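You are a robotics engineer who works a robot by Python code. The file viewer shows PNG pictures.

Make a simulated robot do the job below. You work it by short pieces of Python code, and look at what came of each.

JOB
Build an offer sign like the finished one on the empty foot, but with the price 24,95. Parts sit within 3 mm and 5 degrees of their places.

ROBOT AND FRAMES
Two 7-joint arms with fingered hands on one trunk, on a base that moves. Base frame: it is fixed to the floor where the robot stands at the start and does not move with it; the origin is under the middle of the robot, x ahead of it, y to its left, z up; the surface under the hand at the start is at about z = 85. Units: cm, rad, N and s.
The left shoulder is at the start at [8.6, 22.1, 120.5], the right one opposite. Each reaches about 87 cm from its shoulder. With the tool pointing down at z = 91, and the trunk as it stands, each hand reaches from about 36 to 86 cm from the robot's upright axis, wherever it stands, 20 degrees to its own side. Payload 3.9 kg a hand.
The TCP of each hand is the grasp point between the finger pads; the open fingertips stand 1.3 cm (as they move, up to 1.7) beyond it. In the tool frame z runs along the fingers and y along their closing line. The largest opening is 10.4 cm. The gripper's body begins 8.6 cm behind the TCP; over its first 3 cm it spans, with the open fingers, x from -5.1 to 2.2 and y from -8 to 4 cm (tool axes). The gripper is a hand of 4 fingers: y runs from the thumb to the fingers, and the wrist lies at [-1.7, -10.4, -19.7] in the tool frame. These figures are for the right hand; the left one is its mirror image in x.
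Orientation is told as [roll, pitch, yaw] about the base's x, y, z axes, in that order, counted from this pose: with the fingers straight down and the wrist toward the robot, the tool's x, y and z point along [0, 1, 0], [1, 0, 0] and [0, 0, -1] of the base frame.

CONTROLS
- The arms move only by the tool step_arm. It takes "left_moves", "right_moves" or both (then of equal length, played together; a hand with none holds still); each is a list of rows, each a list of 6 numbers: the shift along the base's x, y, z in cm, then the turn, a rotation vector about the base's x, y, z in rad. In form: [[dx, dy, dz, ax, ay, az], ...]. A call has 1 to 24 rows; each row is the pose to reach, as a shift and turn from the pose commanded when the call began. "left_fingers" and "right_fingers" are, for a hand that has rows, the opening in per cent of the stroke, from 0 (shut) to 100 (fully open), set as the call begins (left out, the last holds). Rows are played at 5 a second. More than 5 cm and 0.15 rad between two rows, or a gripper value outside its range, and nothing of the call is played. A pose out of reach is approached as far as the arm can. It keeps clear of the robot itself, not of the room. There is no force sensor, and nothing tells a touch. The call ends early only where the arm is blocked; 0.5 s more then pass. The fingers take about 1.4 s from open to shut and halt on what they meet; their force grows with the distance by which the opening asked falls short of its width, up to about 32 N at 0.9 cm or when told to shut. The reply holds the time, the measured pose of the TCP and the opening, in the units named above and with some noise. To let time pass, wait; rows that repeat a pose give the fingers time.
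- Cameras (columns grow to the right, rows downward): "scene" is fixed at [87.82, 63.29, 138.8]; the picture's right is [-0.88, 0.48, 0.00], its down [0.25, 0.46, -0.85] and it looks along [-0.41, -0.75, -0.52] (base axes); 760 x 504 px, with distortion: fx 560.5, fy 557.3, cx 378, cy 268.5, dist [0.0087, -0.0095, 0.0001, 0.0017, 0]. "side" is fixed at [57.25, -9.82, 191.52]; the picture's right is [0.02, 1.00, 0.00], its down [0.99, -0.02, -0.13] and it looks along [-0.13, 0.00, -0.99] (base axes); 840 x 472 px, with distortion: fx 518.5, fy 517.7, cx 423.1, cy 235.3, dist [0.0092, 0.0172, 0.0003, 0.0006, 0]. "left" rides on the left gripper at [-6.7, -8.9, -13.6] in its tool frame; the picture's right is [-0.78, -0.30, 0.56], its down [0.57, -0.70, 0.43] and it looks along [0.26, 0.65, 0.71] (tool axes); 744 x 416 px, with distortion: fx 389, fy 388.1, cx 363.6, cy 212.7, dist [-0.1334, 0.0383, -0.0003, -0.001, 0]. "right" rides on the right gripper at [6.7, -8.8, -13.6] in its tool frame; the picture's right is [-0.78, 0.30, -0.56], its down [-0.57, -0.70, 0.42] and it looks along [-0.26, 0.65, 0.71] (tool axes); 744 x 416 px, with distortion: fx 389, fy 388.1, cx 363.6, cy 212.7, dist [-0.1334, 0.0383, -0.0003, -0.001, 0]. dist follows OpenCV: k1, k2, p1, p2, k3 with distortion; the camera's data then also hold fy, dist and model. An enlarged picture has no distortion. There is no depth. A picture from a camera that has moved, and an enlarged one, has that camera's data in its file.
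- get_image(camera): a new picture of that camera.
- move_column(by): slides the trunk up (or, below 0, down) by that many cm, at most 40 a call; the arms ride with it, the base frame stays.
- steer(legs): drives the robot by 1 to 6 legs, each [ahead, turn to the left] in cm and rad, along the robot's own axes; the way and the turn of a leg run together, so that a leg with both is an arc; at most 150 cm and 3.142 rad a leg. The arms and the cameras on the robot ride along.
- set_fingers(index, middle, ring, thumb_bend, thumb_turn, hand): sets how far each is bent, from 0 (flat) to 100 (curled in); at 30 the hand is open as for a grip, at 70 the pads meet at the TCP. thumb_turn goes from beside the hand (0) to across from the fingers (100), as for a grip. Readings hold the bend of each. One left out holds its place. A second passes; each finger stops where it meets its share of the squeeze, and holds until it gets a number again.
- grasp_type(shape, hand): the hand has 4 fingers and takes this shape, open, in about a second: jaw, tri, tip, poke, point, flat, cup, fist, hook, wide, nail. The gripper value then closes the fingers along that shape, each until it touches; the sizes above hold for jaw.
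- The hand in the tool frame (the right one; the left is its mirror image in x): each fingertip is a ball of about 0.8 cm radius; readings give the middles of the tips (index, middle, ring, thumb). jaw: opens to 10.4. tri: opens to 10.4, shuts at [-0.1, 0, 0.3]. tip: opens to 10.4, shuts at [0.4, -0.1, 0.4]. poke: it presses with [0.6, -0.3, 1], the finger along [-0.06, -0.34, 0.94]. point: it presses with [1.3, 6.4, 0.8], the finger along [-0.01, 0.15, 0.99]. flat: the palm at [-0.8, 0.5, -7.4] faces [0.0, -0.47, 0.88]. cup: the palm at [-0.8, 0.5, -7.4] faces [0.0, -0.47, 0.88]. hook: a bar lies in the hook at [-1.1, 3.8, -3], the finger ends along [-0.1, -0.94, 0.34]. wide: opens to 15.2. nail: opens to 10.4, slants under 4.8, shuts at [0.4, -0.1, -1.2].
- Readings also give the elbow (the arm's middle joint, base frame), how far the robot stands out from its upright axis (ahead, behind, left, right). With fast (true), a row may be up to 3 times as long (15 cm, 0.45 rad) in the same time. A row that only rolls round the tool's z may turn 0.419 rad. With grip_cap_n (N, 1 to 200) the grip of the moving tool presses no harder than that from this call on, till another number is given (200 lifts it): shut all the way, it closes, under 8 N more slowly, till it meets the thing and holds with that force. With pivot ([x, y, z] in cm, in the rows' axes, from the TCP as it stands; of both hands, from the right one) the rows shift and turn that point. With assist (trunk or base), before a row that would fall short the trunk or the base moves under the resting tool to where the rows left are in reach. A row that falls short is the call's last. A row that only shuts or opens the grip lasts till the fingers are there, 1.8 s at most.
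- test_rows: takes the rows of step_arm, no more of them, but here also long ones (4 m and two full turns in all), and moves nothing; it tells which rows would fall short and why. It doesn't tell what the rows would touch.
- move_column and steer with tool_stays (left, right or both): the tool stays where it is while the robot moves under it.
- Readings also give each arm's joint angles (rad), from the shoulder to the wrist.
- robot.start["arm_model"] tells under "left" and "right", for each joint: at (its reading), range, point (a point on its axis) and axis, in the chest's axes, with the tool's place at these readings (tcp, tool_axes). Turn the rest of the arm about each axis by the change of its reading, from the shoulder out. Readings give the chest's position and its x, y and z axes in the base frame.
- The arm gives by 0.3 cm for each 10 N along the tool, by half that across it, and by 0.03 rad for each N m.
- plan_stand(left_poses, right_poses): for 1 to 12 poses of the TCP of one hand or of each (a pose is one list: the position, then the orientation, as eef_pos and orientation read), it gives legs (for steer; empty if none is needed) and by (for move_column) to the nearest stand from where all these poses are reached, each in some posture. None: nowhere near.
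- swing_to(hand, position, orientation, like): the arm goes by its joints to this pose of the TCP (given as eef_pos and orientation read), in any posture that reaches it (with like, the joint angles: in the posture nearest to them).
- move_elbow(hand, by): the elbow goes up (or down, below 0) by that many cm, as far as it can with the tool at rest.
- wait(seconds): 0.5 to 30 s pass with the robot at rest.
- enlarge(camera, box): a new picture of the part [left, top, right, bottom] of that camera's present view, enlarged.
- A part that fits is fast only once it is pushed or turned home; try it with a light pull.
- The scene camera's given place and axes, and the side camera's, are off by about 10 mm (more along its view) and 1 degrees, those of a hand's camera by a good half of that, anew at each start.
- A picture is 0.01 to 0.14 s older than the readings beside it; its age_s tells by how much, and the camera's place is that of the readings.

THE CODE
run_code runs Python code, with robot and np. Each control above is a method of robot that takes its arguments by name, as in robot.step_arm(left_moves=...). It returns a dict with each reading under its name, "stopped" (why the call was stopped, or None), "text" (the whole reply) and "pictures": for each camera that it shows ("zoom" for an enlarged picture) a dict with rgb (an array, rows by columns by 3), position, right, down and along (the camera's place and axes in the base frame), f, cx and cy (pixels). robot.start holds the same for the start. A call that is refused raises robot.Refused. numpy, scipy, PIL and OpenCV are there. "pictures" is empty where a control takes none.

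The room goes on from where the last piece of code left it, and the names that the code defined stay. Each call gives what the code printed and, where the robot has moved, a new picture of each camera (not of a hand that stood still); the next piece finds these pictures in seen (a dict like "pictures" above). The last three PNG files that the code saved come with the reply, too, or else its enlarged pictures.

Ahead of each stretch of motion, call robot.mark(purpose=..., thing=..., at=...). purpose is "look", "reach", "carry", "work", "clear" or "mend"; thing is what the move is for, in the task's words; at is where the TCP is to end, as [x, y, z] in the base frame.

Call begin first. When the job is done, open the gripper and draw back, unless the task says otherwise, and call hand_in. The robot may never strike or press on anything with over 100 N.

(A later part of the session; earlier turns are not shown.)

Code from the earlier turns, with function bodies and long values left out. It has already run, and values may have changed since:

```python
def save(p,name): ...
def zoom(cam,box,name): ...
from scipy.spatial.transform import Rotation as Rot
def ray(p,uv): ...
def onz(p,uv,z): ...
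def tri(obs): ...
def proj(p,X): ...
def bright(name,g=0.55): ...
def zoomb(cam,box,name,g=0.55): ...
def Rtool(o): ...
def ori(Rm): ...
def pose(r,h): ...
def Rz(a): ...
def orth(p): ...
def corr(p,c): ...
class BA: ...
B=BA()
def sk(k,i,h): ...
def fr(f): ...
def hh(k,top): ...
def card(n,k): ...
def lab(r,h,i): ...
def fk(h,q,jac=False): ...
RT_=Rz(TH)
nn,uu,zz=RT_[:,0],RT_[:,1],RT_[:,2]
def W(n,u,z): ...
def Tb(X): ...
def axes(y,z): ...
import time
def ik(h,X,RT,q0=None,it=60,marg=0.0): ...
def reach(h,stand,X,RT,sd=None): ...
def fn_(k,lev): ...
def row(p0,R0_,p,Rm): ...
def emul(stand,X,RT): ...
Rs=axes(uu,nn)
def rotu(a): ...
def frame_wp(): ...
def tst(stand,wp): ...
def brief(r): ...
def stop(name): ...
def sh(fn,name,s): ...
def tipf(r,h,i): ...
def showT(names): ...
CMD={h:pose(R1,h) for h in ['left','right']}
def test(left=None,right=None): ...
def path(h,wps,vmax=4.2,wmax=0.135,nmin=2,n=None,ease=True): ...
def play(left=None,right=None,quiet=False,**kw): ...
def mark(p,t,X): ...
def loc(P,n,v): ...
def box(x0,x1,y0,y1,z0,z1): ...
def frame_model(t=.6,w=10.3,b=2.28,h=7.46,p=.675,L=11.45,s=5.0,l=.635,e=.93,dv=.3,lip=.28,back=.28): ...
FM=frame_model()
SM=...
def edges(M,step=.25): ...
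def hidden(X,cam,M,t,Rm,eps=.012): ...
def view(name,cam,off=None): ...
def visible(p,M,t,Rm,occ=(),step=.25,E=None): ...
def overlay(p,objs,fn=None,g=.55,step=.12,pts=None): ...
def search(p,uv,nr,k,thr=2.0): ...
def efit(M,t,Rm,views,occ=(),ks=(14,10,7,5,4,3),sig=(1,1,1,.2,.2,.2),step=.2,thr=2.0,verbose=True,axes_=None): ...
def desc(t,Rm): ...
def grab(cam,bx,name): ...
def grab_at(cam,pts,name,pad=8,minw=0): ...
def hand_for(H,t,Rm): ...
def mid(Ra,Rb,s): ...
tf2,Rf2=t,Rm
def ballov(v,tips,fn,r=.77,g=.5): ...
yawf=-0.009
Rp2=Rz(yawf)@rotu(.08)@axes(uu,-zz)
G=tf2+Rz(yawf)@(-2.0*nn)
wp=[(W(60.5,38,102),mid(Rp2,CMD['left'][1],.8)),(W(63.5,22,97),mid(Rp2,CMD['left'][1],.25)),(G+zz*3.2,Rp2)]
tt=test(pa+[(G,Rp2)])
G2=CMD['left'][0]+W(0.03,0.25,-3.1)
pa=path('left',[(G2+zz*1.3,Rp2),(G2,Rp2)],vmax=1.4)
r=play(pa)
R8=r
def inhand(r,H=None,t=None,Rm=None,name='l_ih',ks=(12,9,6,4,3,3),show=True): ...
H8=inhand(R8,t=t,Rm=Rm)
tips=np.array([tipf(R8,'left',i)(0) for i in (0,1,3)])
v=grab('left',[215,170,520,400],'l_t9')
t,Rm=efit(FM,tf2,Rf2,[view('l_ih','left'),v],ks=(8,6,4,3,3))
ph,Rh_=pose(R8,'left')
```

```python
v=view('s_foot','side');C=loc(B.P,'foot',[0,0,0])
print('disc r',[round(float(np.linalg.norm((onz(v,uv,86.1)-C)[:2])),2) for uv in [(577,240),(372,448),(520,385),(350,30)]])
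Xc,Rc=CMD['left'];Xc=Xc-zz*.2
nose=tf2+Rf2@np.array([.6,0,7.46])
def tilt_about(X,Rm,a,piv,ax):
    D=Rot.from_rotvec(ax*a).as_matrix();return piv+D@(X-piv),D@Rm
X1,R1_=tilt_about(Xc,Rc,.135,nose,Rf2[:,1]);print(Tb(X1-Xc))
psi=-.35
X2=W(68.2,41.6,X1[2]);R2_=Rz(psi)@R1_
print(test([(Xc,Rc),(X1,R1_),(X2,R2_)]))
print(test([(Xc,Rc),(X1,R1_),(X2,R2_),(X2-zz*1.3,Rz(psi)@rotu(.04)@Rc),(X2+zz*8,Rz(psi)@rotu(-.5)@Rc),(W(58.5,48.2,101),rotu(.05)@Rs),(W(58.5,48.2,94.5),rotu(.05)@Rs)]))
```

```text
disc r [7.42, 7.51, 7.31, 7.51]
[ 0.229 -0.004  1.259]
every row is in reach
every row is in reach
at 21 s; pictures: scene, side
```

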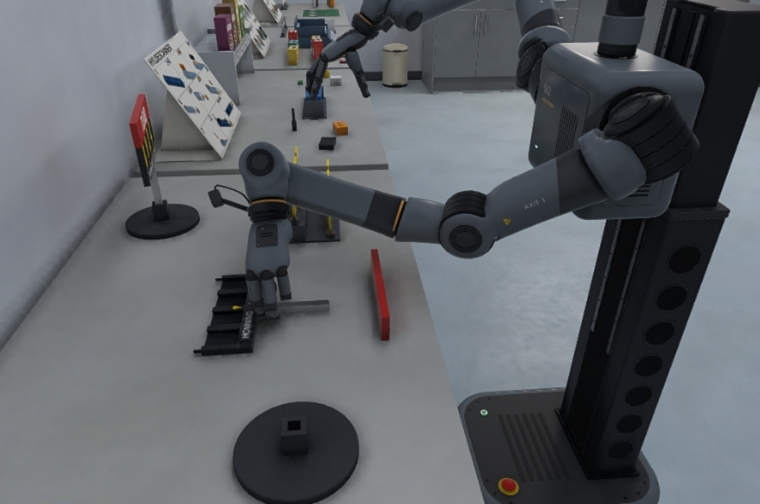

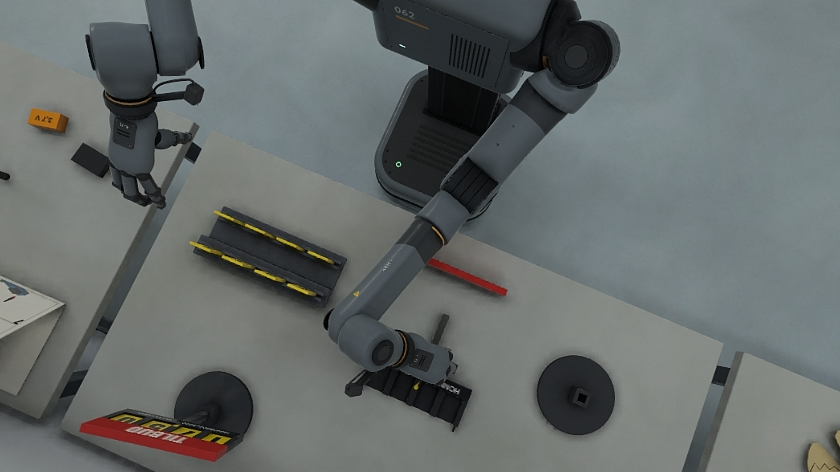

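```python
mark('mend','sign frame',W(67.5,41.4,87.3))
r=play([(Xc,Rc)],left_fingers=0,grip_cap_n=12);R9=r
H9=inhand(R9,H8,show=False)
r=play(path('left',[(X1,R1_)],n=3));R10=r
H10=inhand(R10,H9)
```

```text
t=21.9 stopped=None
 left table-frame [64.003 19.092 86.41 ] ori [0.059 0.051 1.559] gap 0.75
 right table-frame [ 50.479 -33.565 106.76 ] ori [-0.    -0.002 -0.003] gap 10.34
 q [0.908, -0.159, 0.066, 0.97, -0.719, -2.004, 1.609] elbow [31.243 13.839 96.69 ] chest [-0.15, -0.05, 112.83] base [-0.13, 0.03, -0.428]
 meas-cmd [-0.047  0.094  0.41 ] [ 0.005 -0.01  -0.002] tips [[-0.78, 1.37, 0.48], [1.09, 1.3, 0.52], [2.96, -0.69, -5.39], [-0.04, -1.61, 0.36]] bend [65.0, 66.0, 95.0, 66.0, 100.0]
{"left joints allow a turn about the tool's z of": [3.665, -0.524]}
fit n [557] med px [0.28] step [-0.034 -0.045 -0.054 -0.001  0.005 -0.008] sd [0.01  0.014 0.04  0.003 0.008 0.002]
world [66.073 18.972 85.551] rot [ 0.016  1.582 -0.004] | in hand: junction [-2.126 -0.102  0.711] post z at index/thumb/middle [0.792, 0.836, 0.901] axis [-0.998 -0.002 -0.059] roll -0.003
t=23.0 stopped=None
 left table-frame [64.116 19.011 87.19 ] ori [0.168 0.167 1.557] gap 0.66
 right table-frame [ 50.557 -33.617 106.71 ] ori [-0.    -0.002 -0.003] gap 10.34
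 q [1.073, -0.187, 0.278, 0.74, -0.833, -2.009, 1.543] elbow [ 33.19   12.249 100.88 ] chest [-0.06, -0.05, 112.91] base [-0.13, 0.03, -0.428]
 meas-cmd [-0.162  0.018 -0.069] [ 0.    -0.001  0.001] tips [[-0.75, 0.93, 0.35], [1.1, 1.06, 0.36], [3.03, -0.74, -6.02], [0.03, -1.48, 0.31]] bend [67.0, 68.0, 99.0, 65.0, 100.0]
{"left joints allow a turn about the tool's z of": [3.316, -0.349]}
fit n [542] med px [0.25] step [ 0.072 -0.229  0.014  0.005 -0.069  0.023] sd [0.011 0.014 0.036 0.002 0.007 0.002]
world [66.114 18.665 86.057] rot [-0.005  1.658  0.015] | in hand: junction [-2.195 -0.331  0.682] post z at index/thumb/middle [0.867, 0.963, 1.104] axis [-0.992  0.021 -0.127] roll -0.002
at 23 s; pictures: scene, left, side, l_ih_o.png
```

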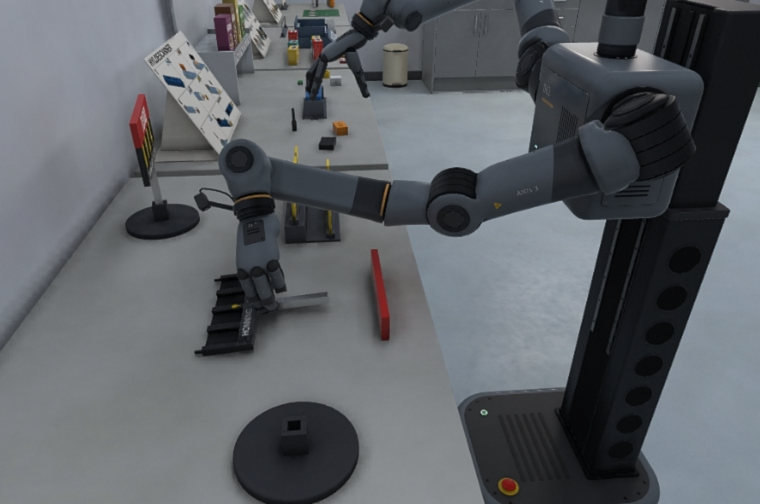

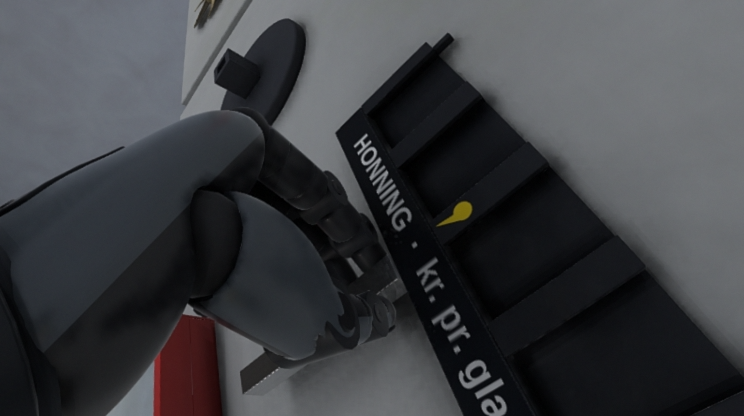

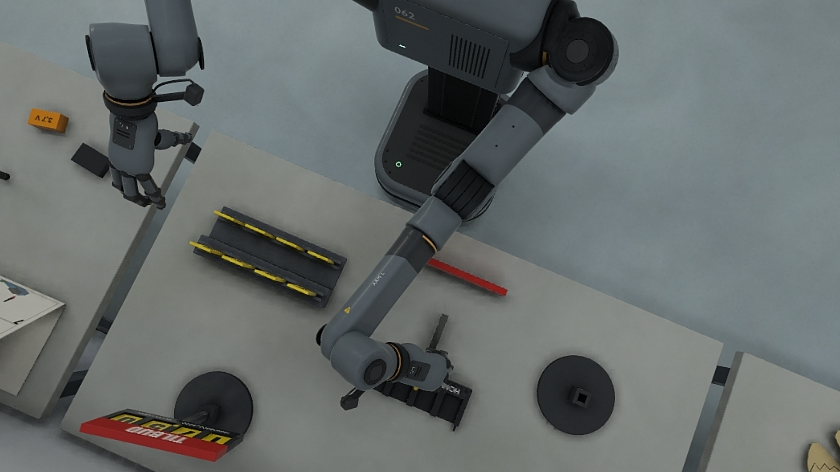

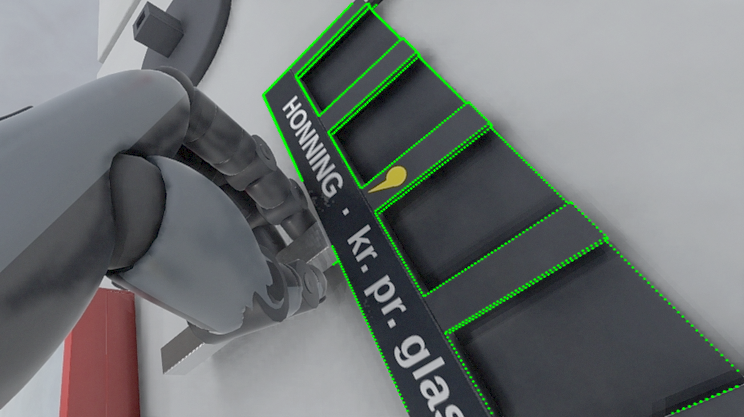

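```python
z1=CMD['left'][0][2]
Rt=rotu(.025)@R1_
wp=[(W(65.8,31,z1+.35),Rz(-.18)@Rt),(W(67.4,41.6,z1+.65),Rz(-.37)@Rt)]
pa=path('left',wp,vmax=4.3);print(len(pa),test(pa))
r=play(pa);R11=r
H11=inhand(R11,H10)
```

```text
7 every row is in reach
t=24.9 stopped=None
 left table-frame [67.092 41.464 87.7  ] ori [0.207 0.148 1.185] gap 0.59
 right table-frame [ 50.581 -33.573 106.73 ] ori [-0.    -0.002 -0.003] gap 10.34
 q [0.906, 0.236, 0.154, 0.901, -0.541, -1.707, 0.969] elbow [33.301 25.443 98.32 ] chest [0.05, 0.07, 112.8] base [-0.13, 0.03, -0.428]
 meas-cmd [-0.308 -0.136 -0.209] [-0.005  0.002 -0.   ] tips [[-0.75, 0.93, 0.35], [1.1, 1.06, 0.36], [2.95, -0.49, -6.42], [0.03, -1.48, 0.31]] bend [68.0, 69.0, 100.0, 66.0, 100.0]
{"left joints allow a turn about the tool's z of": [2.094, -0.524]}
fit n [552] med px [0.37] step [-0.     0.192 -0.009  0.018  0.033 -0.003] sd [0.013 0.015 0.039 0.004 0.007 0.002]
world [68.798 40.613 86.509] rot [ 0.316  1.699 -0.262] | in hand: junction [-2.128 -0.153  0.707] post z at index/thumb/middle [0.831, 0.898, 0.998] axis [-0.996  0.019 -0.09 ] roll -0.008
at 25 s; pictures: scene, left, side, l_ih_o.png
```

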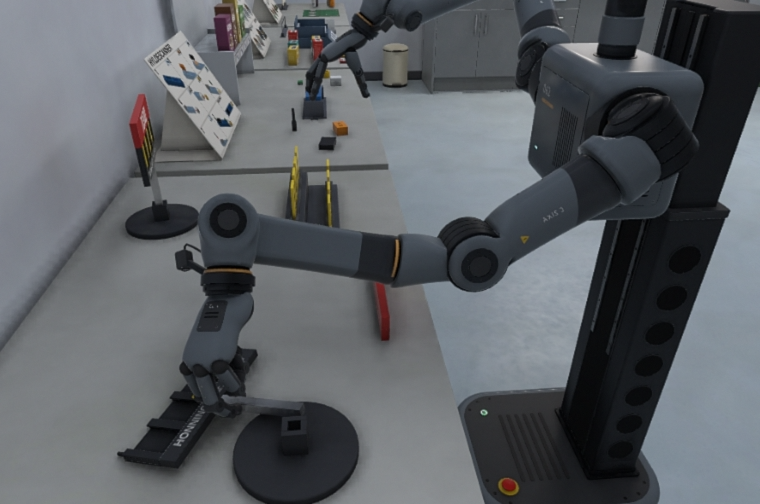

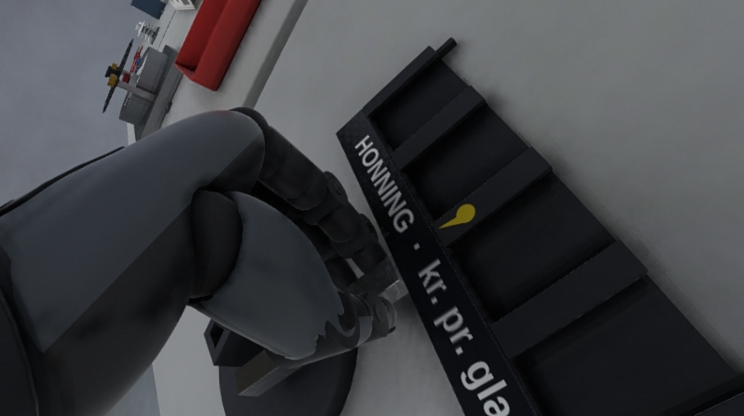

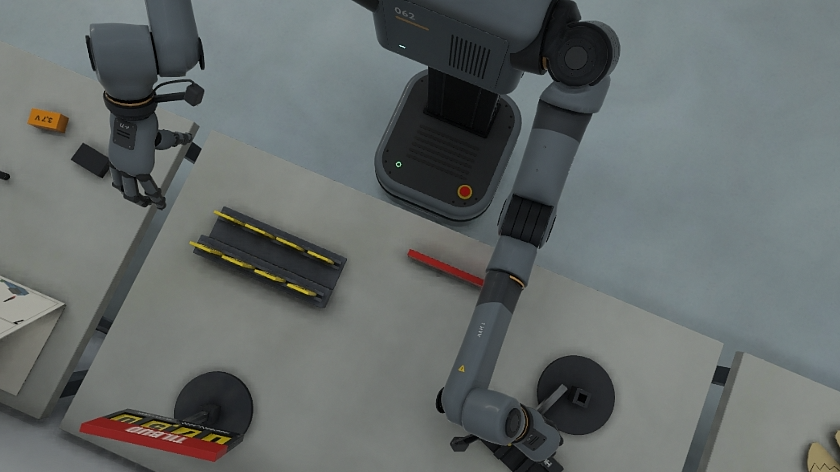

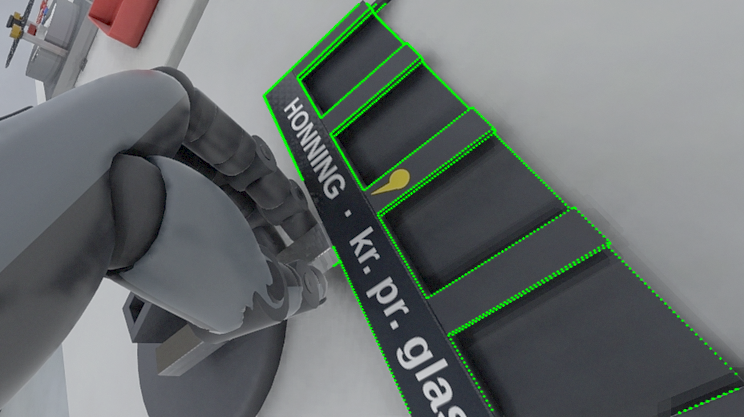

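```python
Xa,Ra=CMD['left'];lat=Rz(-.38)@uu
Rb=Rot.from_rotvec(lat*-.04).as_matrix()@Ra
r=play(path('left',[(Xa-zz*.42,Rb)],n=2),quiet=True)
Rb2=Rot.from_rotvec(lat*-.01).as_matrix()@Rb
r=play([(Xa-zz*.42,Rb),(Xa-zz*.6,Rb2),(Xa-zz*1.1-lat*.1,Rb2),(Xa-zz*1.2-lat*.12,Rb2)],left_fingers=26);R12=r
H12=inhand(R12,(H11[0]+np.array([0,.1,-.75]),H11[1]))
```

```text
{"left joints allow a turn about the tool's z of": [2.094, -0.524]}
t=27.9 stopped=None
 left table-frame [67.226 41.557 86.64 ] ori [0.164 0.116 1.187] gap 2.59
 right table-frame [ 50.536 -33.594 106.73 ] ori [-0.    -0.002 -0.003] gap 10.34
 q [0.864, 0.225, 0.169, 0.949, -0.534, -1.67, 0.991] elbow [32.554 25.567 97.42 ] chest [-0.05, -0.01, 112.73] base [-0.13, 0.03, -0.428]
 meas-cmd [-0.13   0.069 -0.069] [-0.004  0.    -0.001] tips [[-0.9, 2.05, 0.39], [1.1, 2.09, 0.37], [2.99, -0.67, -5.42], [0.17, -2.31, 0.32]] bend [60.0, 60.0, 95.0, 61.0, 100.0]
{"left joints allow a turn about the tool's z of": [2.094, -0.524]}
fit n [515] med px [0.37] step [-0.148 -0.135 -0.169 -0.002  0.001 -0.001] sd [0.013 0.014 0.039 0.004 0.007 0.002]
world [69.007 40.594 86.114] rot [ 0.306  1.648 -0.27 ] | in hand: junction [-2.074 -0.232  0.14 ] post z at index/thumb/middle [0.26, 0.328, 0.427] axis [-0.996  0.018 -0.09 ] roll -0.006
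at 28 s; pictures: scene, left, side, l_ih_o.png
```

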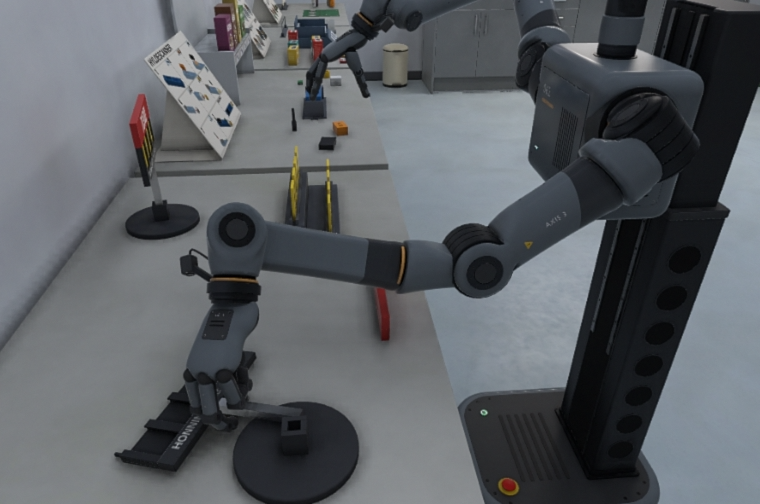

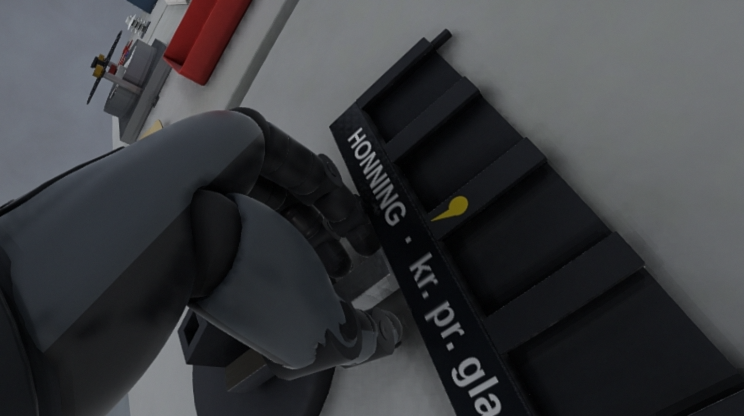

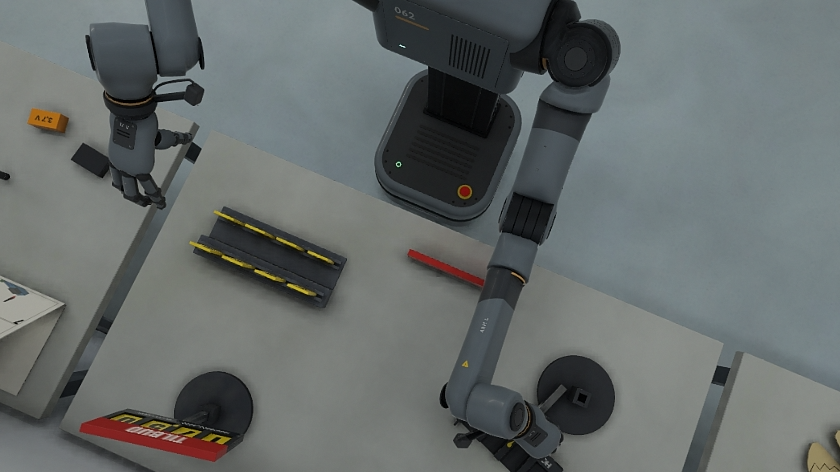

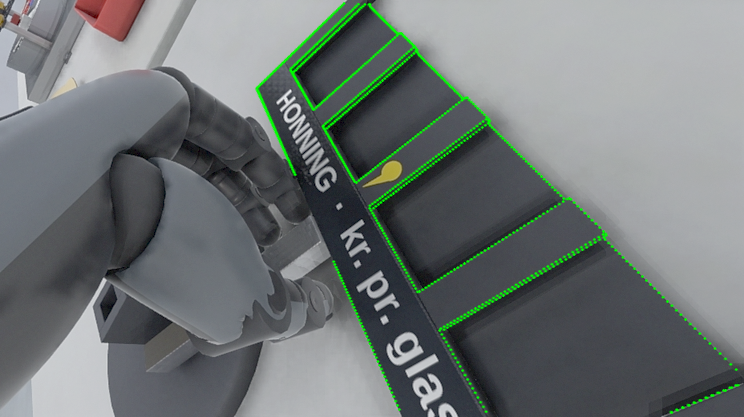

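```python
Xa,Ra=CMD['left']
r=play([(Xa-zz*.2-lat*.1,Ra)],quiet=True)
r=play([CMD['left']],left_fingers=0,grip_cap_n=18);R13=r
H13=inhand(R13,(H12[0]+np.array([0,.1,-.2]),H12[1]))
```

```text
{"left joints allow a turn about the tool's z of": [2.094, -0.524]}
t=29.7 stopped=None
 left table-frame [67.314 41.41  86.63 ] ori [0.163 0.112 1.188] gap 0.8
 right table-frame [ 50.531 -33.607 106.73 ] ori [-0.    -0.002 -0.003] gap 10.34
 q [0.86, 0.223, 0.169, 0.951, -0.536, -1.669, 0.995] elbow [32.529 25.04  97.12 ] chest [-0.06, -0.02, 112.72] base [-0.13, 0.03, -0.428]
 meas-cmd [-0.004  0.015  0.121] [-0.002 -0.003  0.   ] tips [[-0.85, 1.19, 0.46], [1.06, 1.26, 0.4], [3.03, -0.71, -5.59], [0.02, -1.24, 0.32]] bend [66.0, 67.0, 96.0, 67.0, 100.0]
{"left joints allow a turn about the tool's z of": [2.094, -0.524]}
fit n [522] med px [0.39] step [-0.1    0.048 -0.22  -0.001  0.004 -0.004] sd [0.013 0.014 0.039 0.004 0.007 0.002]
world [69.069 40.578 86.085] rot [ 0.309  1.648 -0.272] | in hand: junction [-2.006 -0.124  0.177] post z at index/thumb/middle [0.287, 0.352, 0.448] axis [-0.996  0.013 -0.087] roll -0.004
at 30 s; pictures: scene, left, side, l_ih_o.png
```

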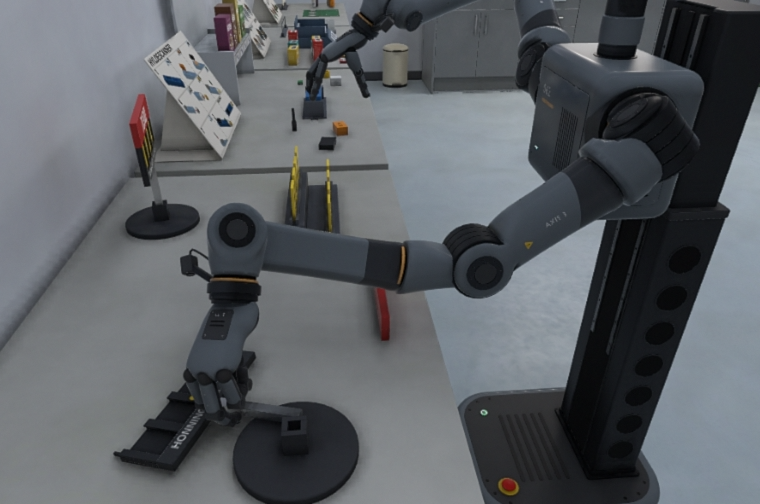

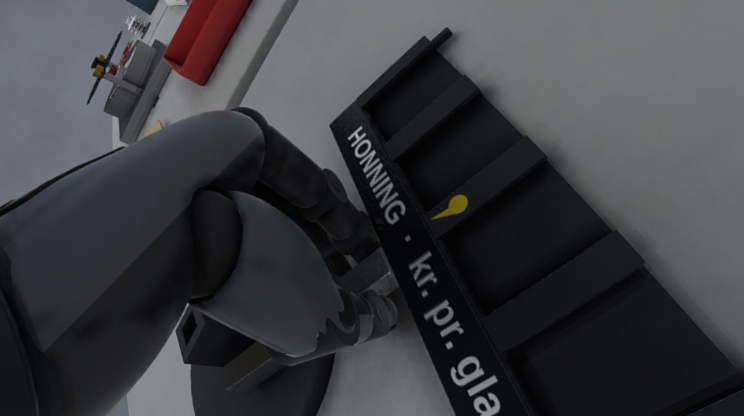

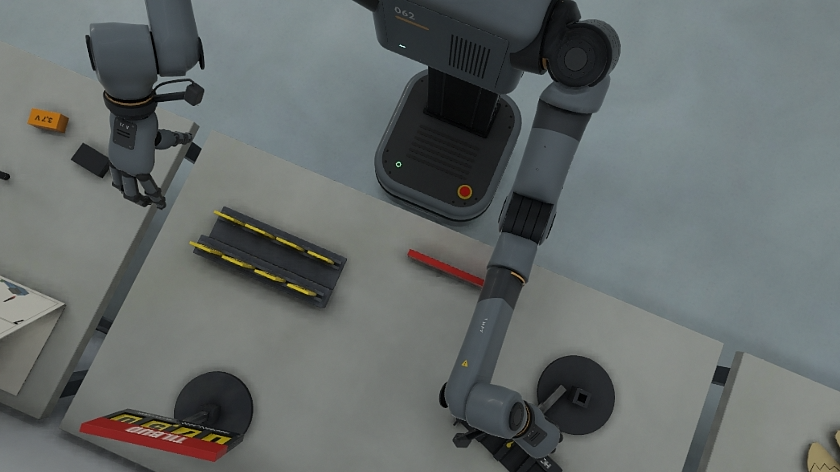

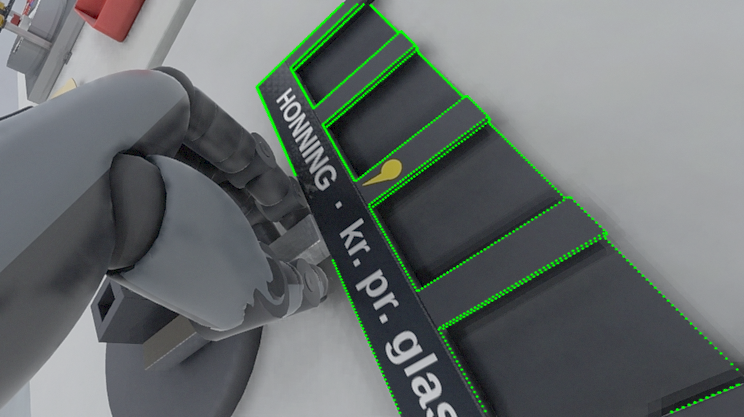

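```python
mark('carry','sign frame',W(58.5,48.05,95.6))
Xa,Ra=CMD['left']
r=play(path('left',[(Xa+zz*3.2,Rot.from_rotvec(lat*-.1).as_matrix()@Ra)],n=3));R14=r
H14=inhand(R14,H13,show=False)
time.sleep(.6)
H14b=inhand(R14,H14)
```

```text
t=30.8 stopped=None
 left table-frame [67.241 41.257 89.64 ] ori [0.081 0.059 1.193] gap 0.71
 right table-frame [ 50.581 -33.573 106.72 ] ori [ 0.     0.    -0.003] gap 10.34
 q [0.845, 0.216, 0.202, 1.086, -0.524, -1.693, 0.97] elbow [31.827 25.403 96.69 ] chest [0.06, -0.1, 112.72] base [-0.13, 0.03, -0.428]
 meas-cmd [-0.078 -0.139 -0.069] [-0.001  0.005  0.002] tips [[-0.81, 1.32, 0.52], [1.07, 1.32, 0.36], [2.94, -0.41, -6.31], [0.03, -1.24, 0.29]] bend [66.0, 67.0, 100.0, 67.0, 100.0]
{"left joints allow a turn about the tool's z of": [2.269, -0.698]}
fit n [558] med px [0.39] step [ 0.156  0.231 -0.     0.014  0.091  0.003] sd [0.013 0.012 0.043 0.004 0.008 0.002]
world [69.192 40.643 89.276] rot [ 0.287  1.651 -0.285] | in hand: junction [-2.065  0.148  0.171] post z at index/thumb/middle [0.167, 0.165, 0.162] axis [-1.     0.016  0.003] roll 0.015
fit n [560] med px [0.39] step [-0.     0.    -0.001 -0.     0.     0.   ] sd [0.013 0.012 0.043 0.004 0.008 0.002]
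world [69.192 40.643 89.275] rot [ 0.287  1.651 -0.285] | in hand: junction [-2.065  0.148  0.171] post z at index/thumb/middle [0.168, 0.165, 0.162] axis [-1.     0.016  0.003] roll 0.015
at 31 s; pictures: scene, left, side, l_ih_o.png
```

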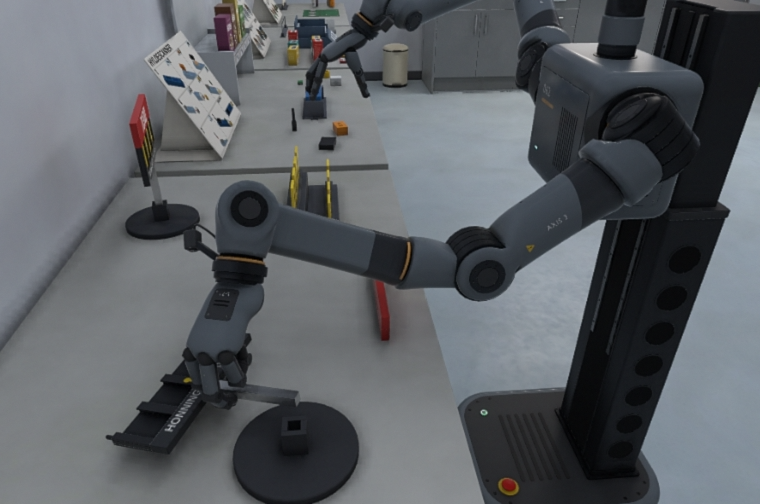

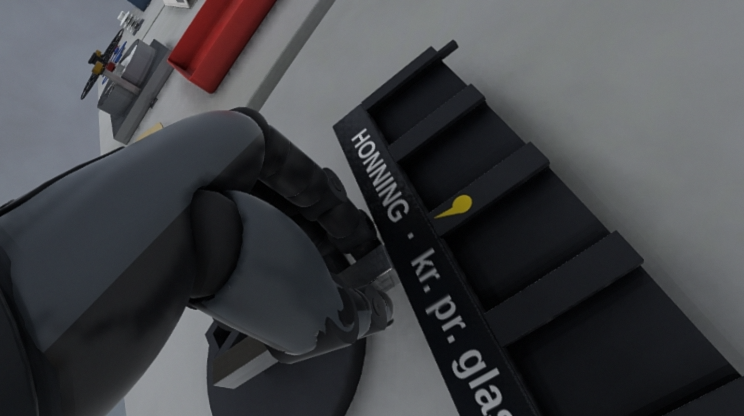

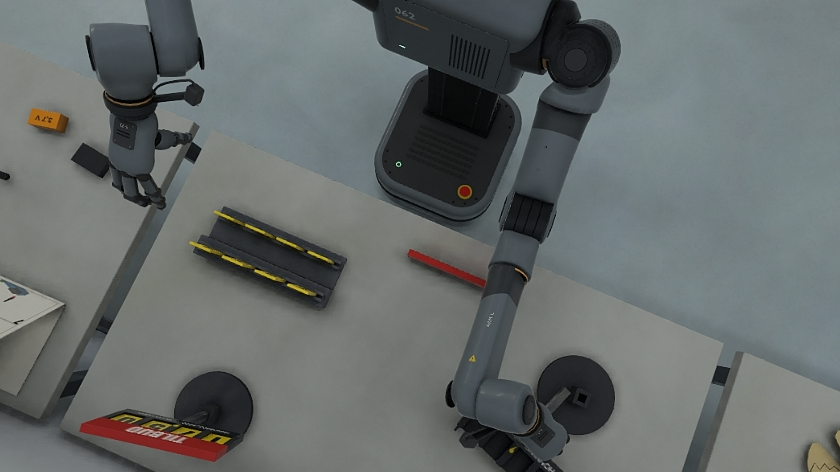

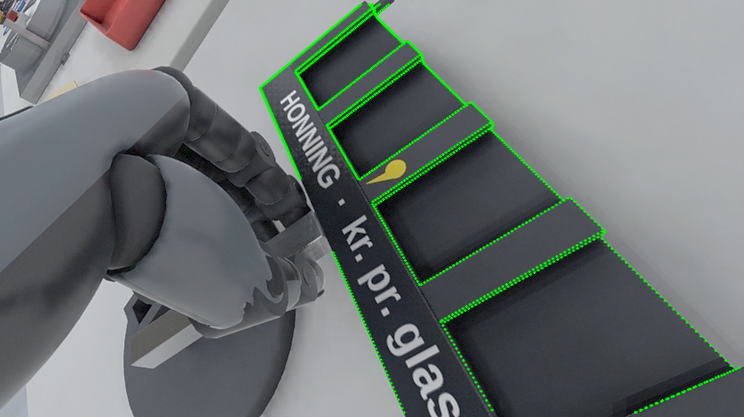

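```python
H=(H14b[0],Rot.from_rotvec([0,0,0]).as_matrix()@H14b[1])
Xa,Ra=CMD['left'];t0_,R0f=Xa+Ra@H[0],Ra@H[1];tail0=t0_-11.45*R0f[:,2]
RS=Rz(B.P['foot'][2]);tS=loc(B.P,'foot',[0,0,0]);Rend=rotu(.03)@RS
tail1=tS+zz*(4.7+1.6)
wp=[]
for s in np.linspace(0,1,7)[1:]:
    Rm=mid(R0f,Rend,s);tl=tail0+(tail1-tail0)*s+zz*1.6*np.sin(np.pi*s)
    wp.append(hand_for(H,tl+11.45*Rm[:,2],Rm))
pa=path('left',wp,vmax=3,wmax=.125);tt=test(pa+[(pa[-1][0]-zz*5.6,pa[-1][1])]);print(len(pa),tt,Tb(pa[-1][0]))
if 'every' in tt:
    r=play(pa);R15=r
    H15=inhand(R15,H14b)
```

```text
15 every row is in reach [ 59.008  47.929 100.636]
t=34.2 stopped=None
 left table-frame [ 59.127  47.93  100.34 ] ori [-1.167 -1.214  1.229] gap 0.69
 right table-frame [ 50.572 -33.577 106.71 ] ori [ 0.     0.    -0.003] gap 10.34
 q [0.002, 0.168, 0.239, 1.923, -0.77, -0.628, 2.395] elbow [ 9.935 27.623 84.37 ] chest [0.05, -0.1, 112.69] base [-0.13, 0.03, -0.428]
 meas-cmd [ 0.119  0.001 -0.296] [-0.002 -0.    -0.001] tips [[-0.77, 1.18, 0.53], [1.14, 1.3, 0.41], [2.94, -0.41, -6.31], [0.03, -1.24, 0.29]] bend [66.0, 67.0, 100.0, 68.0, 100.0]
{"left joints allow a turn about the tool's z of": [0.524, -2.269]}
fit n [534] med px [0.32] step [ 0.047 -0.004  0.095 -0.003 -0.065 -0.005] sd [0.039 0.012 0.009 0.001 0.008 0.002]
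world [ 59.397  48.048 102.497] rot [-0.005 -0.035  0.004] | in hand: junction [-2.162  0.144  0.215] post z at index/thumb/middle [0.302, 0.349, 0.416] axis [-0.998  0.021 -0.062] roll 0.021
at 34 s; pictures: scene, left, side, l_ih_o.png
```

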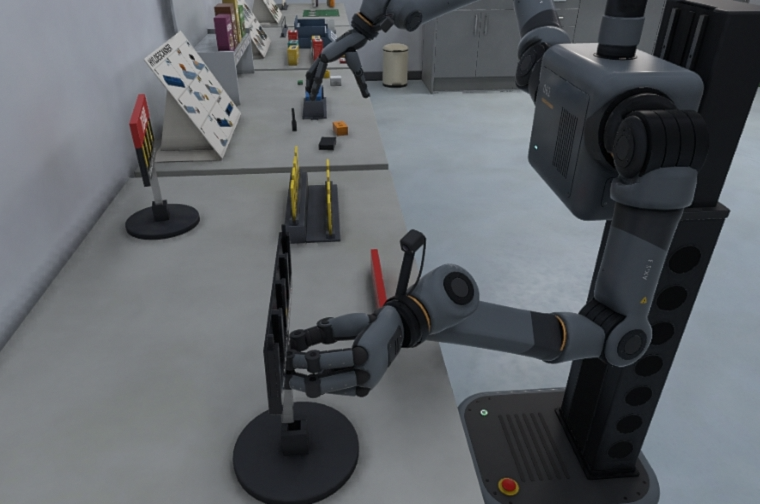

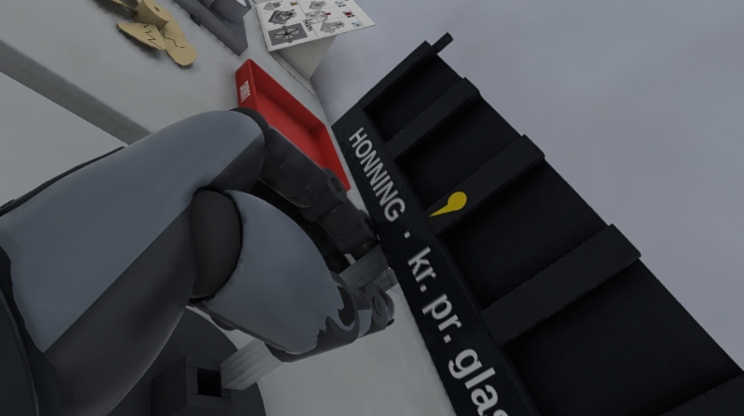

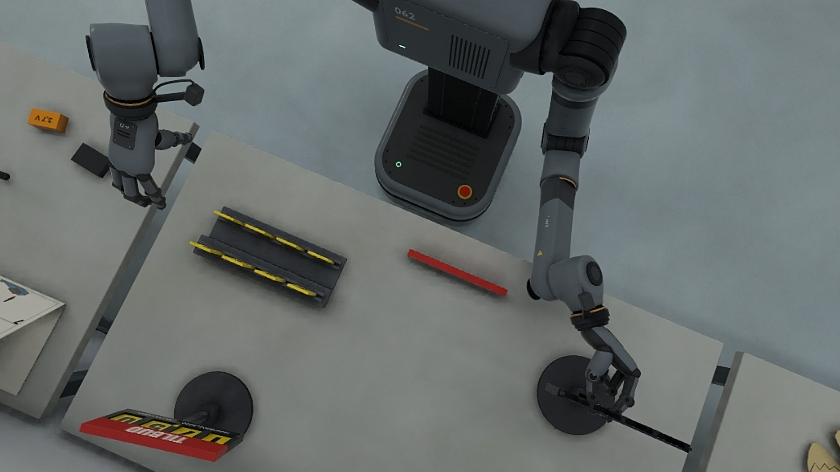

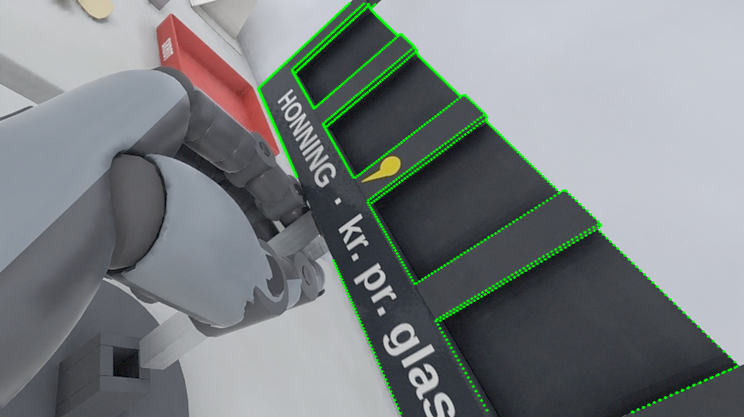

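```python
def post_views(tag):
    vl=grab('left',[140,325,300,416],'l_so'+tag);vc=grab('scene',[255,385,335,460],'c_so'+tag)
    vc2=grab('scene',[240,215,330,460],'c_sf'+tag);vs=grab('side',[530,370,700,465],'s_sf'+tag)
    return vl,vc,vc2,vs
vl,vc,vc2,vs=post_views('a')
ph,Rh_=pose(R15,'left');t,Rm=ph+Rh_@H15[0],Rh_@H15[1]
vi=view('l_ih','left');vi['mask']=[[(0,0),(130,60),(330,200),(335,330),(230,345),(130,310),(0,330)]]
vl['mask']=[[(300,0),(744,0),(744,150),(560,120),(440,30)]]
t,Rm=efit(FM,t,Rm,[vi,vl,vc,vc2,vs],occ=[(SM,tS,RS)],ks=(10,8,6,4,3,3));print('frame',desc(t,Rm),'tail',Tb(t-11.45*Rm[:,2]))
ts,Rs2=efit(SM,tS,RS,[vl,vc],occ=[(FM,t,Rm)],ks=(10,8,6,4,3,3),sig=(1,1,1,.002,.002,.05),step=.08);print('sock',desc(ts,Rs2))
for v in (vl,vc,vs): overlay(v,[(FM,t,Rm),(SM,ts,Rs2)],step=.1)
```

```text
fit n [518, 44, 45, 802, 607] med px [1.38, 0.23, 0.65, 1.13, 1.31] step [-0.134 -0.088 -0.008  0.005 -0.013  0.013] sd [0.006 0.009 0.012 0.001 0.001 0.001]
frame [ 59.264  47.96  102.489] rot [ 0.    -0.047  0.017] tail [59.807 47.968 91.052]
fit n [43, 260] med px [0.42, 0.63] step [ 0.023  0.067  0.078  0.    -0.001  0.011] sd [0.011 0.011 0.01  0.002 0.002 0.007]
sock [58.913 48.116 85.031] rot [ 0.    -0.001  0.021]
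at 34 s; pictures: l_soa_o.png, c_soa_o.png, s_sfa_o.png
```

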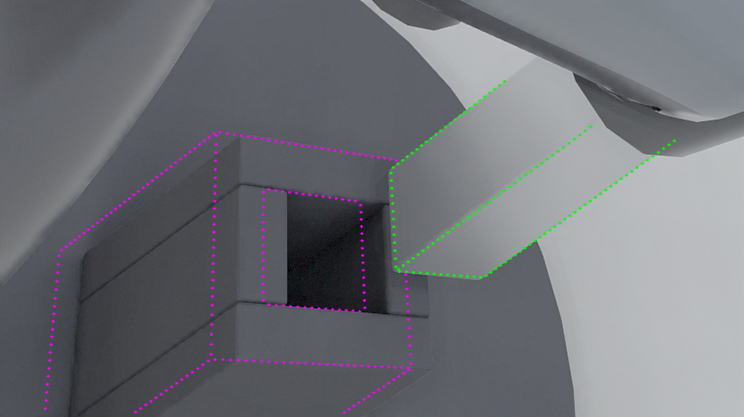

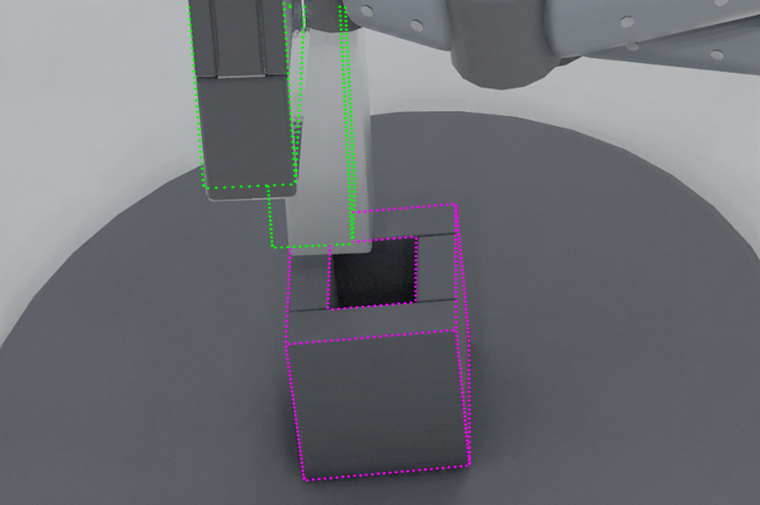

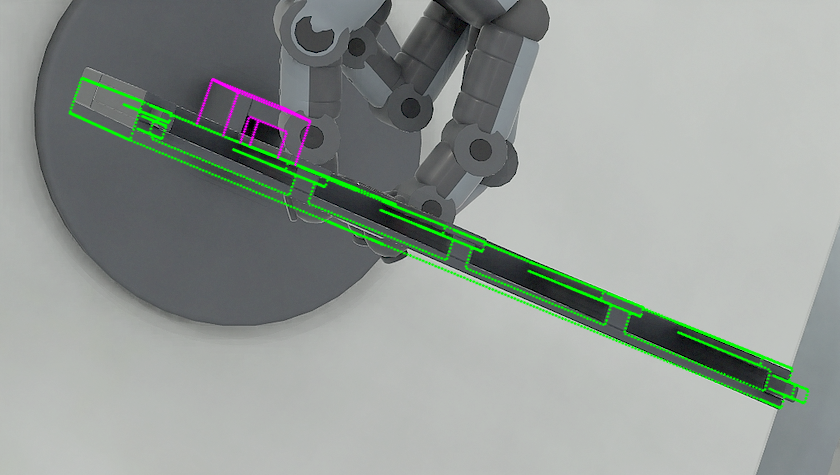

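```python
def rel_static(t,Rm,vc,vc2,vs):
    t,Rm=efit(FM,t,Rm,[vc,vc2,vs],occ=[(SM,tS,RS)],ks=(14,10,8,6,4,3,3))
    ts,Rs2=efit(SM,tS,RS,[vc,vs],occ=[(FM,t,Rm)],ks=(8,6,4,3,3),sig=(1,1,.03,.002,.002,.05),step=.08)
    print('static: frame',desc(t,Rm),'sock',desc(ts,Rs2),'\n tail-sock',Tb(t-11.45*Rm[:,2]-ts-zz*4.7));return t,Rm,ts,Rs2
t1,Rm1,ts1,Rs1=rel_static(t+W(-.25,0,-.1),Rm,vc,vc2,vs)
for v in (vc,vs): overlay(v,[(FM,t1,Rm1),(SM,ts1,Rs1)],step=.1)
t2,Rm2=efit(FM,ph+Rh_@H15[0],Rh_@H15[1],[vi,vl],ks=(8,6,4,3,3))
ts2,Rs2=efit(SM,tS+W(0.2,0,.35),RS,[vl],occ=[(FM,t2,Rm2)],ks=(14,10,8,6,4,3,3),sig=(1,1,1,.005,.005,.02),step=.06,thr=1.2)
print('hand: frame',desc(t2,Rm2),'sock',desc(ts2,Rs2),'\n tail-sock',Tb(t2-11.45*Rm2[:,2]-ts2-zz*4.7))
overlay(vl,[(FM,t2,Rm2),(SM,ts2,Rs2)],step=.1)
```

```text
fit n [112, 999, 911] med px [0.73, 0.5, 0.56] step [ 0.051  0.026 -0.103 -0.     0.009 -0.019] sd [0.004 0.017 0.02  0.002 0.001 0.   ]
fit n [259, 247] med px [0.61, 0.51] step [ 0.024 -0.008 -0.003 -0.    -0.001  0.004] sd [0.009 0.016 0.016 0.002 0.002 0.006]
static: frame [ 59.065  47.987 102.285] rot [-0.    -0.038 -0.002] sock [58.913 48.04  84.949] rot [-0.    -0.001  0.014] 
 tail-sock [ 0.588 -0.055  1.195]
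fit n [595, 51] med px [0.38, 0.43] step [-0.016 -0.018 -0.005 -0.002  0.002 -0.001] sd [0.014 0.008 0.008 0.001 0.002 0.002]
fit n [349] med px [0.63] step [ 0.06  -0.013 -0.129 -0.002 -0.     0.006] sd [0.036 0.037 0.054 0.004 0.003 0.005]
hand: frame [ 59.381  48.03  102.492] rot [-0.007 -0.033  0.003] sock [59.15  48.035 85.173] rot [-0.002 -0.     0.017] 
 tail-sock [ 0.608 -0.088  1.175]
at 34 s; pictures: c_soa_o.png, s_sfa_o.png, l_soa_o.png
```

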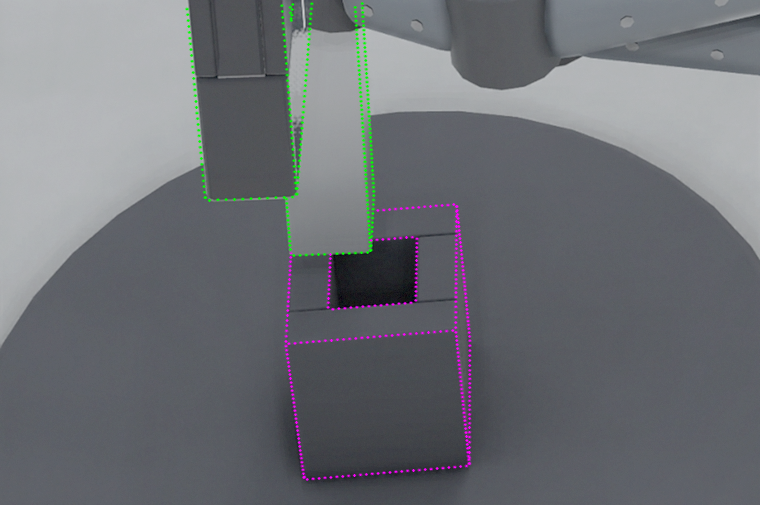

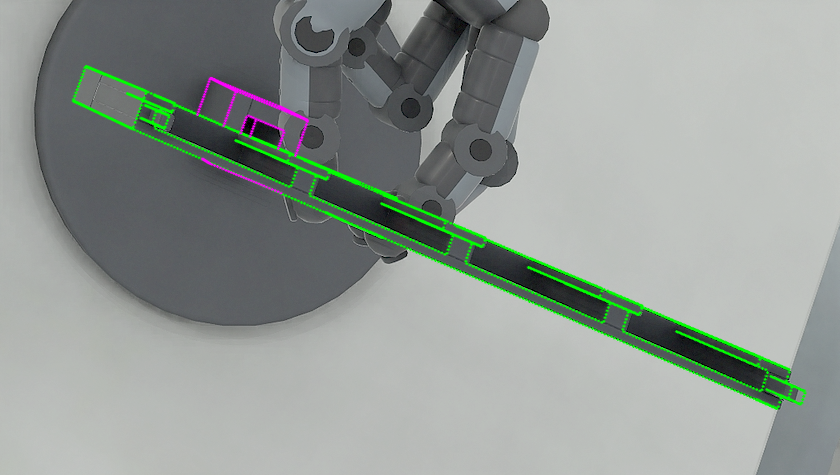

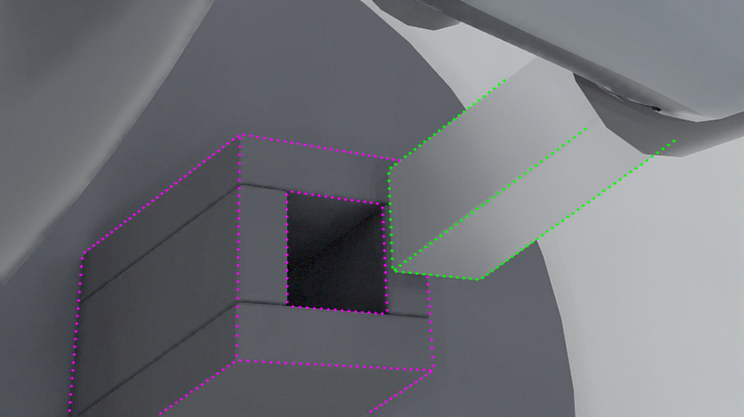

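```python
def nudge(piv,dX,drot):
    # shift the point piv (world) by dX and turn about it; both in table axes
    Xa,Ra=CMD['left'];D=Rot.from_rotvec(RT_@np.array(drot,float)).as_matrix()
    return piv+RT_@np.array(dX,float)+D@(Xa-piv),D@Ra
def moved(obj,piv,dX,drot):
    D=Rot.from_rotvec(RT_@np.array(drot,float)).as_matrix();return piv+RT_@np.array(dX,float)+D@(obj[0]-piv),D@obj[1]
tail=t1-11.45*Rm1[:,2];dX=[-.6,.07,-.8];dr=[.003,.036,.014]
r=play(path('left',[nudge(tail,dX,dr)],n=3));R16=r
def rel_both(r,H,guess,tag,off):
    vl,vc,vc2,vs=post_views(tag);vl['mask']=[[(300,0),(744,0),(744,150),(560,120),(440,30)]]
    vi=grab('left',[300,60,744,416],'l_ih');vi['mask']=[[(0,0),(130,60),(330,200),(335,330),(230,345),(130,310),(0,330)]]
    S=rel_static(*guess,vc,vc2,vs);overlay(vc,[(FM,S[0],S[1]),(SM,S[2],S[3])],step=.1)
    ph,Rh_=pose(r,'left');t2,Rm2=ph+Rh_@H[0],Rh_@H[1];off=t2-S[0]
    t2,Rm2=efit(FM,t2,Rm2,[vi,vl],occ=[(SM,S[2]+off,S[3])],ks=(8,6,4,3,3))
    ts2,Rs2=efit(SM,S[2]+t2-S[0],S[3],[vl],occ=[(FM,t2,Rm2)],ks=(14,10,8,6,4,3,3),sig=(1,1,1,.005,.005,.02),step=.06,thr=1.2)
    print('hand: frame',desc(t2,Rm2),'sock',desc(ts2,Rs2),'\n tail-sock',Tb(t2-11.45*Rm2[:,2]-ts2-zz*4.7))
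    overlay(vl,[(FM,t2,Rm2),(SM,ts2,Rs2)],step=.1)
    H=(Rh_.T@(t2-ph),Rh_.T@Rm2);print('in hand',H[0],H[1][:,2])
    return S,H
S16,H16=rel_both(R16,H15,moved((t1,Rm1),tail,dX,dr),'b',None)
```

```text
t=35.1 stopped=None
 left table-frame [58.842 47.954 99.81 ] ori [-1.138 -1.193  1.249] gap 0.69
 right table-frame [ 50.567 -33.591 106.73 ] ori [-0.    -0.002 -0.003] gap 10.34
 q [-0.033, 0.241, 0.194, 1.934, -0.759, -0.695, 2.44] elbow [ 9.15  29.485 84.57 ] chest [0.04, -0.11, 112.69] base [-0.13, 0.03, -0.428]
 meas-cmd [ 0.079 -0.011 -0.037] [-0.005 -0.002 -0.008] tips [[-0.77, 1.18, 0.53], [1.14, 1.3, 0.41], [2.94, -0.41, -6.31], [0.03, -1.24, 0.29]] bend [66.0, 67.0, 100.0, 68.0, 100.0]
{"left joints allow a turn about the tool's z of": [0.524, -2.269]}
fit n [131, 1002, 976] med px [0.7, 0.46, 0.41] step [ 0.026 -0.108  0.153 -0.001 -0.001 -0.004] sd [0.004 0.016 0.019 0.002 0.001 0.   ]
fit n [232, 157] med px [0.59, 0.61] step [ 0.014 -0.007 -0.005 -0.    -0.001 -0.002] sd [0.009 0.023 0.022 0.002 0.002 0.006]
static: frame [ 58.903  47.911 101.647] rot [ 0.002 -0.003  0.007] sock [58.903 48.041 84.948] rot [-0.    -0.001  0.008] 
 tail-sock [ 0.031 -0.109  0.549]
fit n [597, 55] med px [0.4, 0.34] step [-0.184 -0.068 -0.083 -0.002  0.004  0.003] sd [0.014 0.008 0.009 0.001 0.002 0.002]
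fit n [328] med px [0.65] step [-0.013 -0.037 -0.03  -0.003  0.     0.01 ] sd [0.038 0.039 0.061 0.004 0.003 0.005]
hand: frame [ 59.     48.006 101.874] rot [-0.006  0.003  0.014] sock [58.987 48.099 85.146] rot [-0.003 -0.001  0.018] 
 tail-sock [-0.016 -0.166  0.579]
in hand [-2.069  0.08   0.034] [-0.998  0.022 -0.058]
at 35 s; pictures: scene, left, side, c_sob_o.png, l_sob_o.png
```

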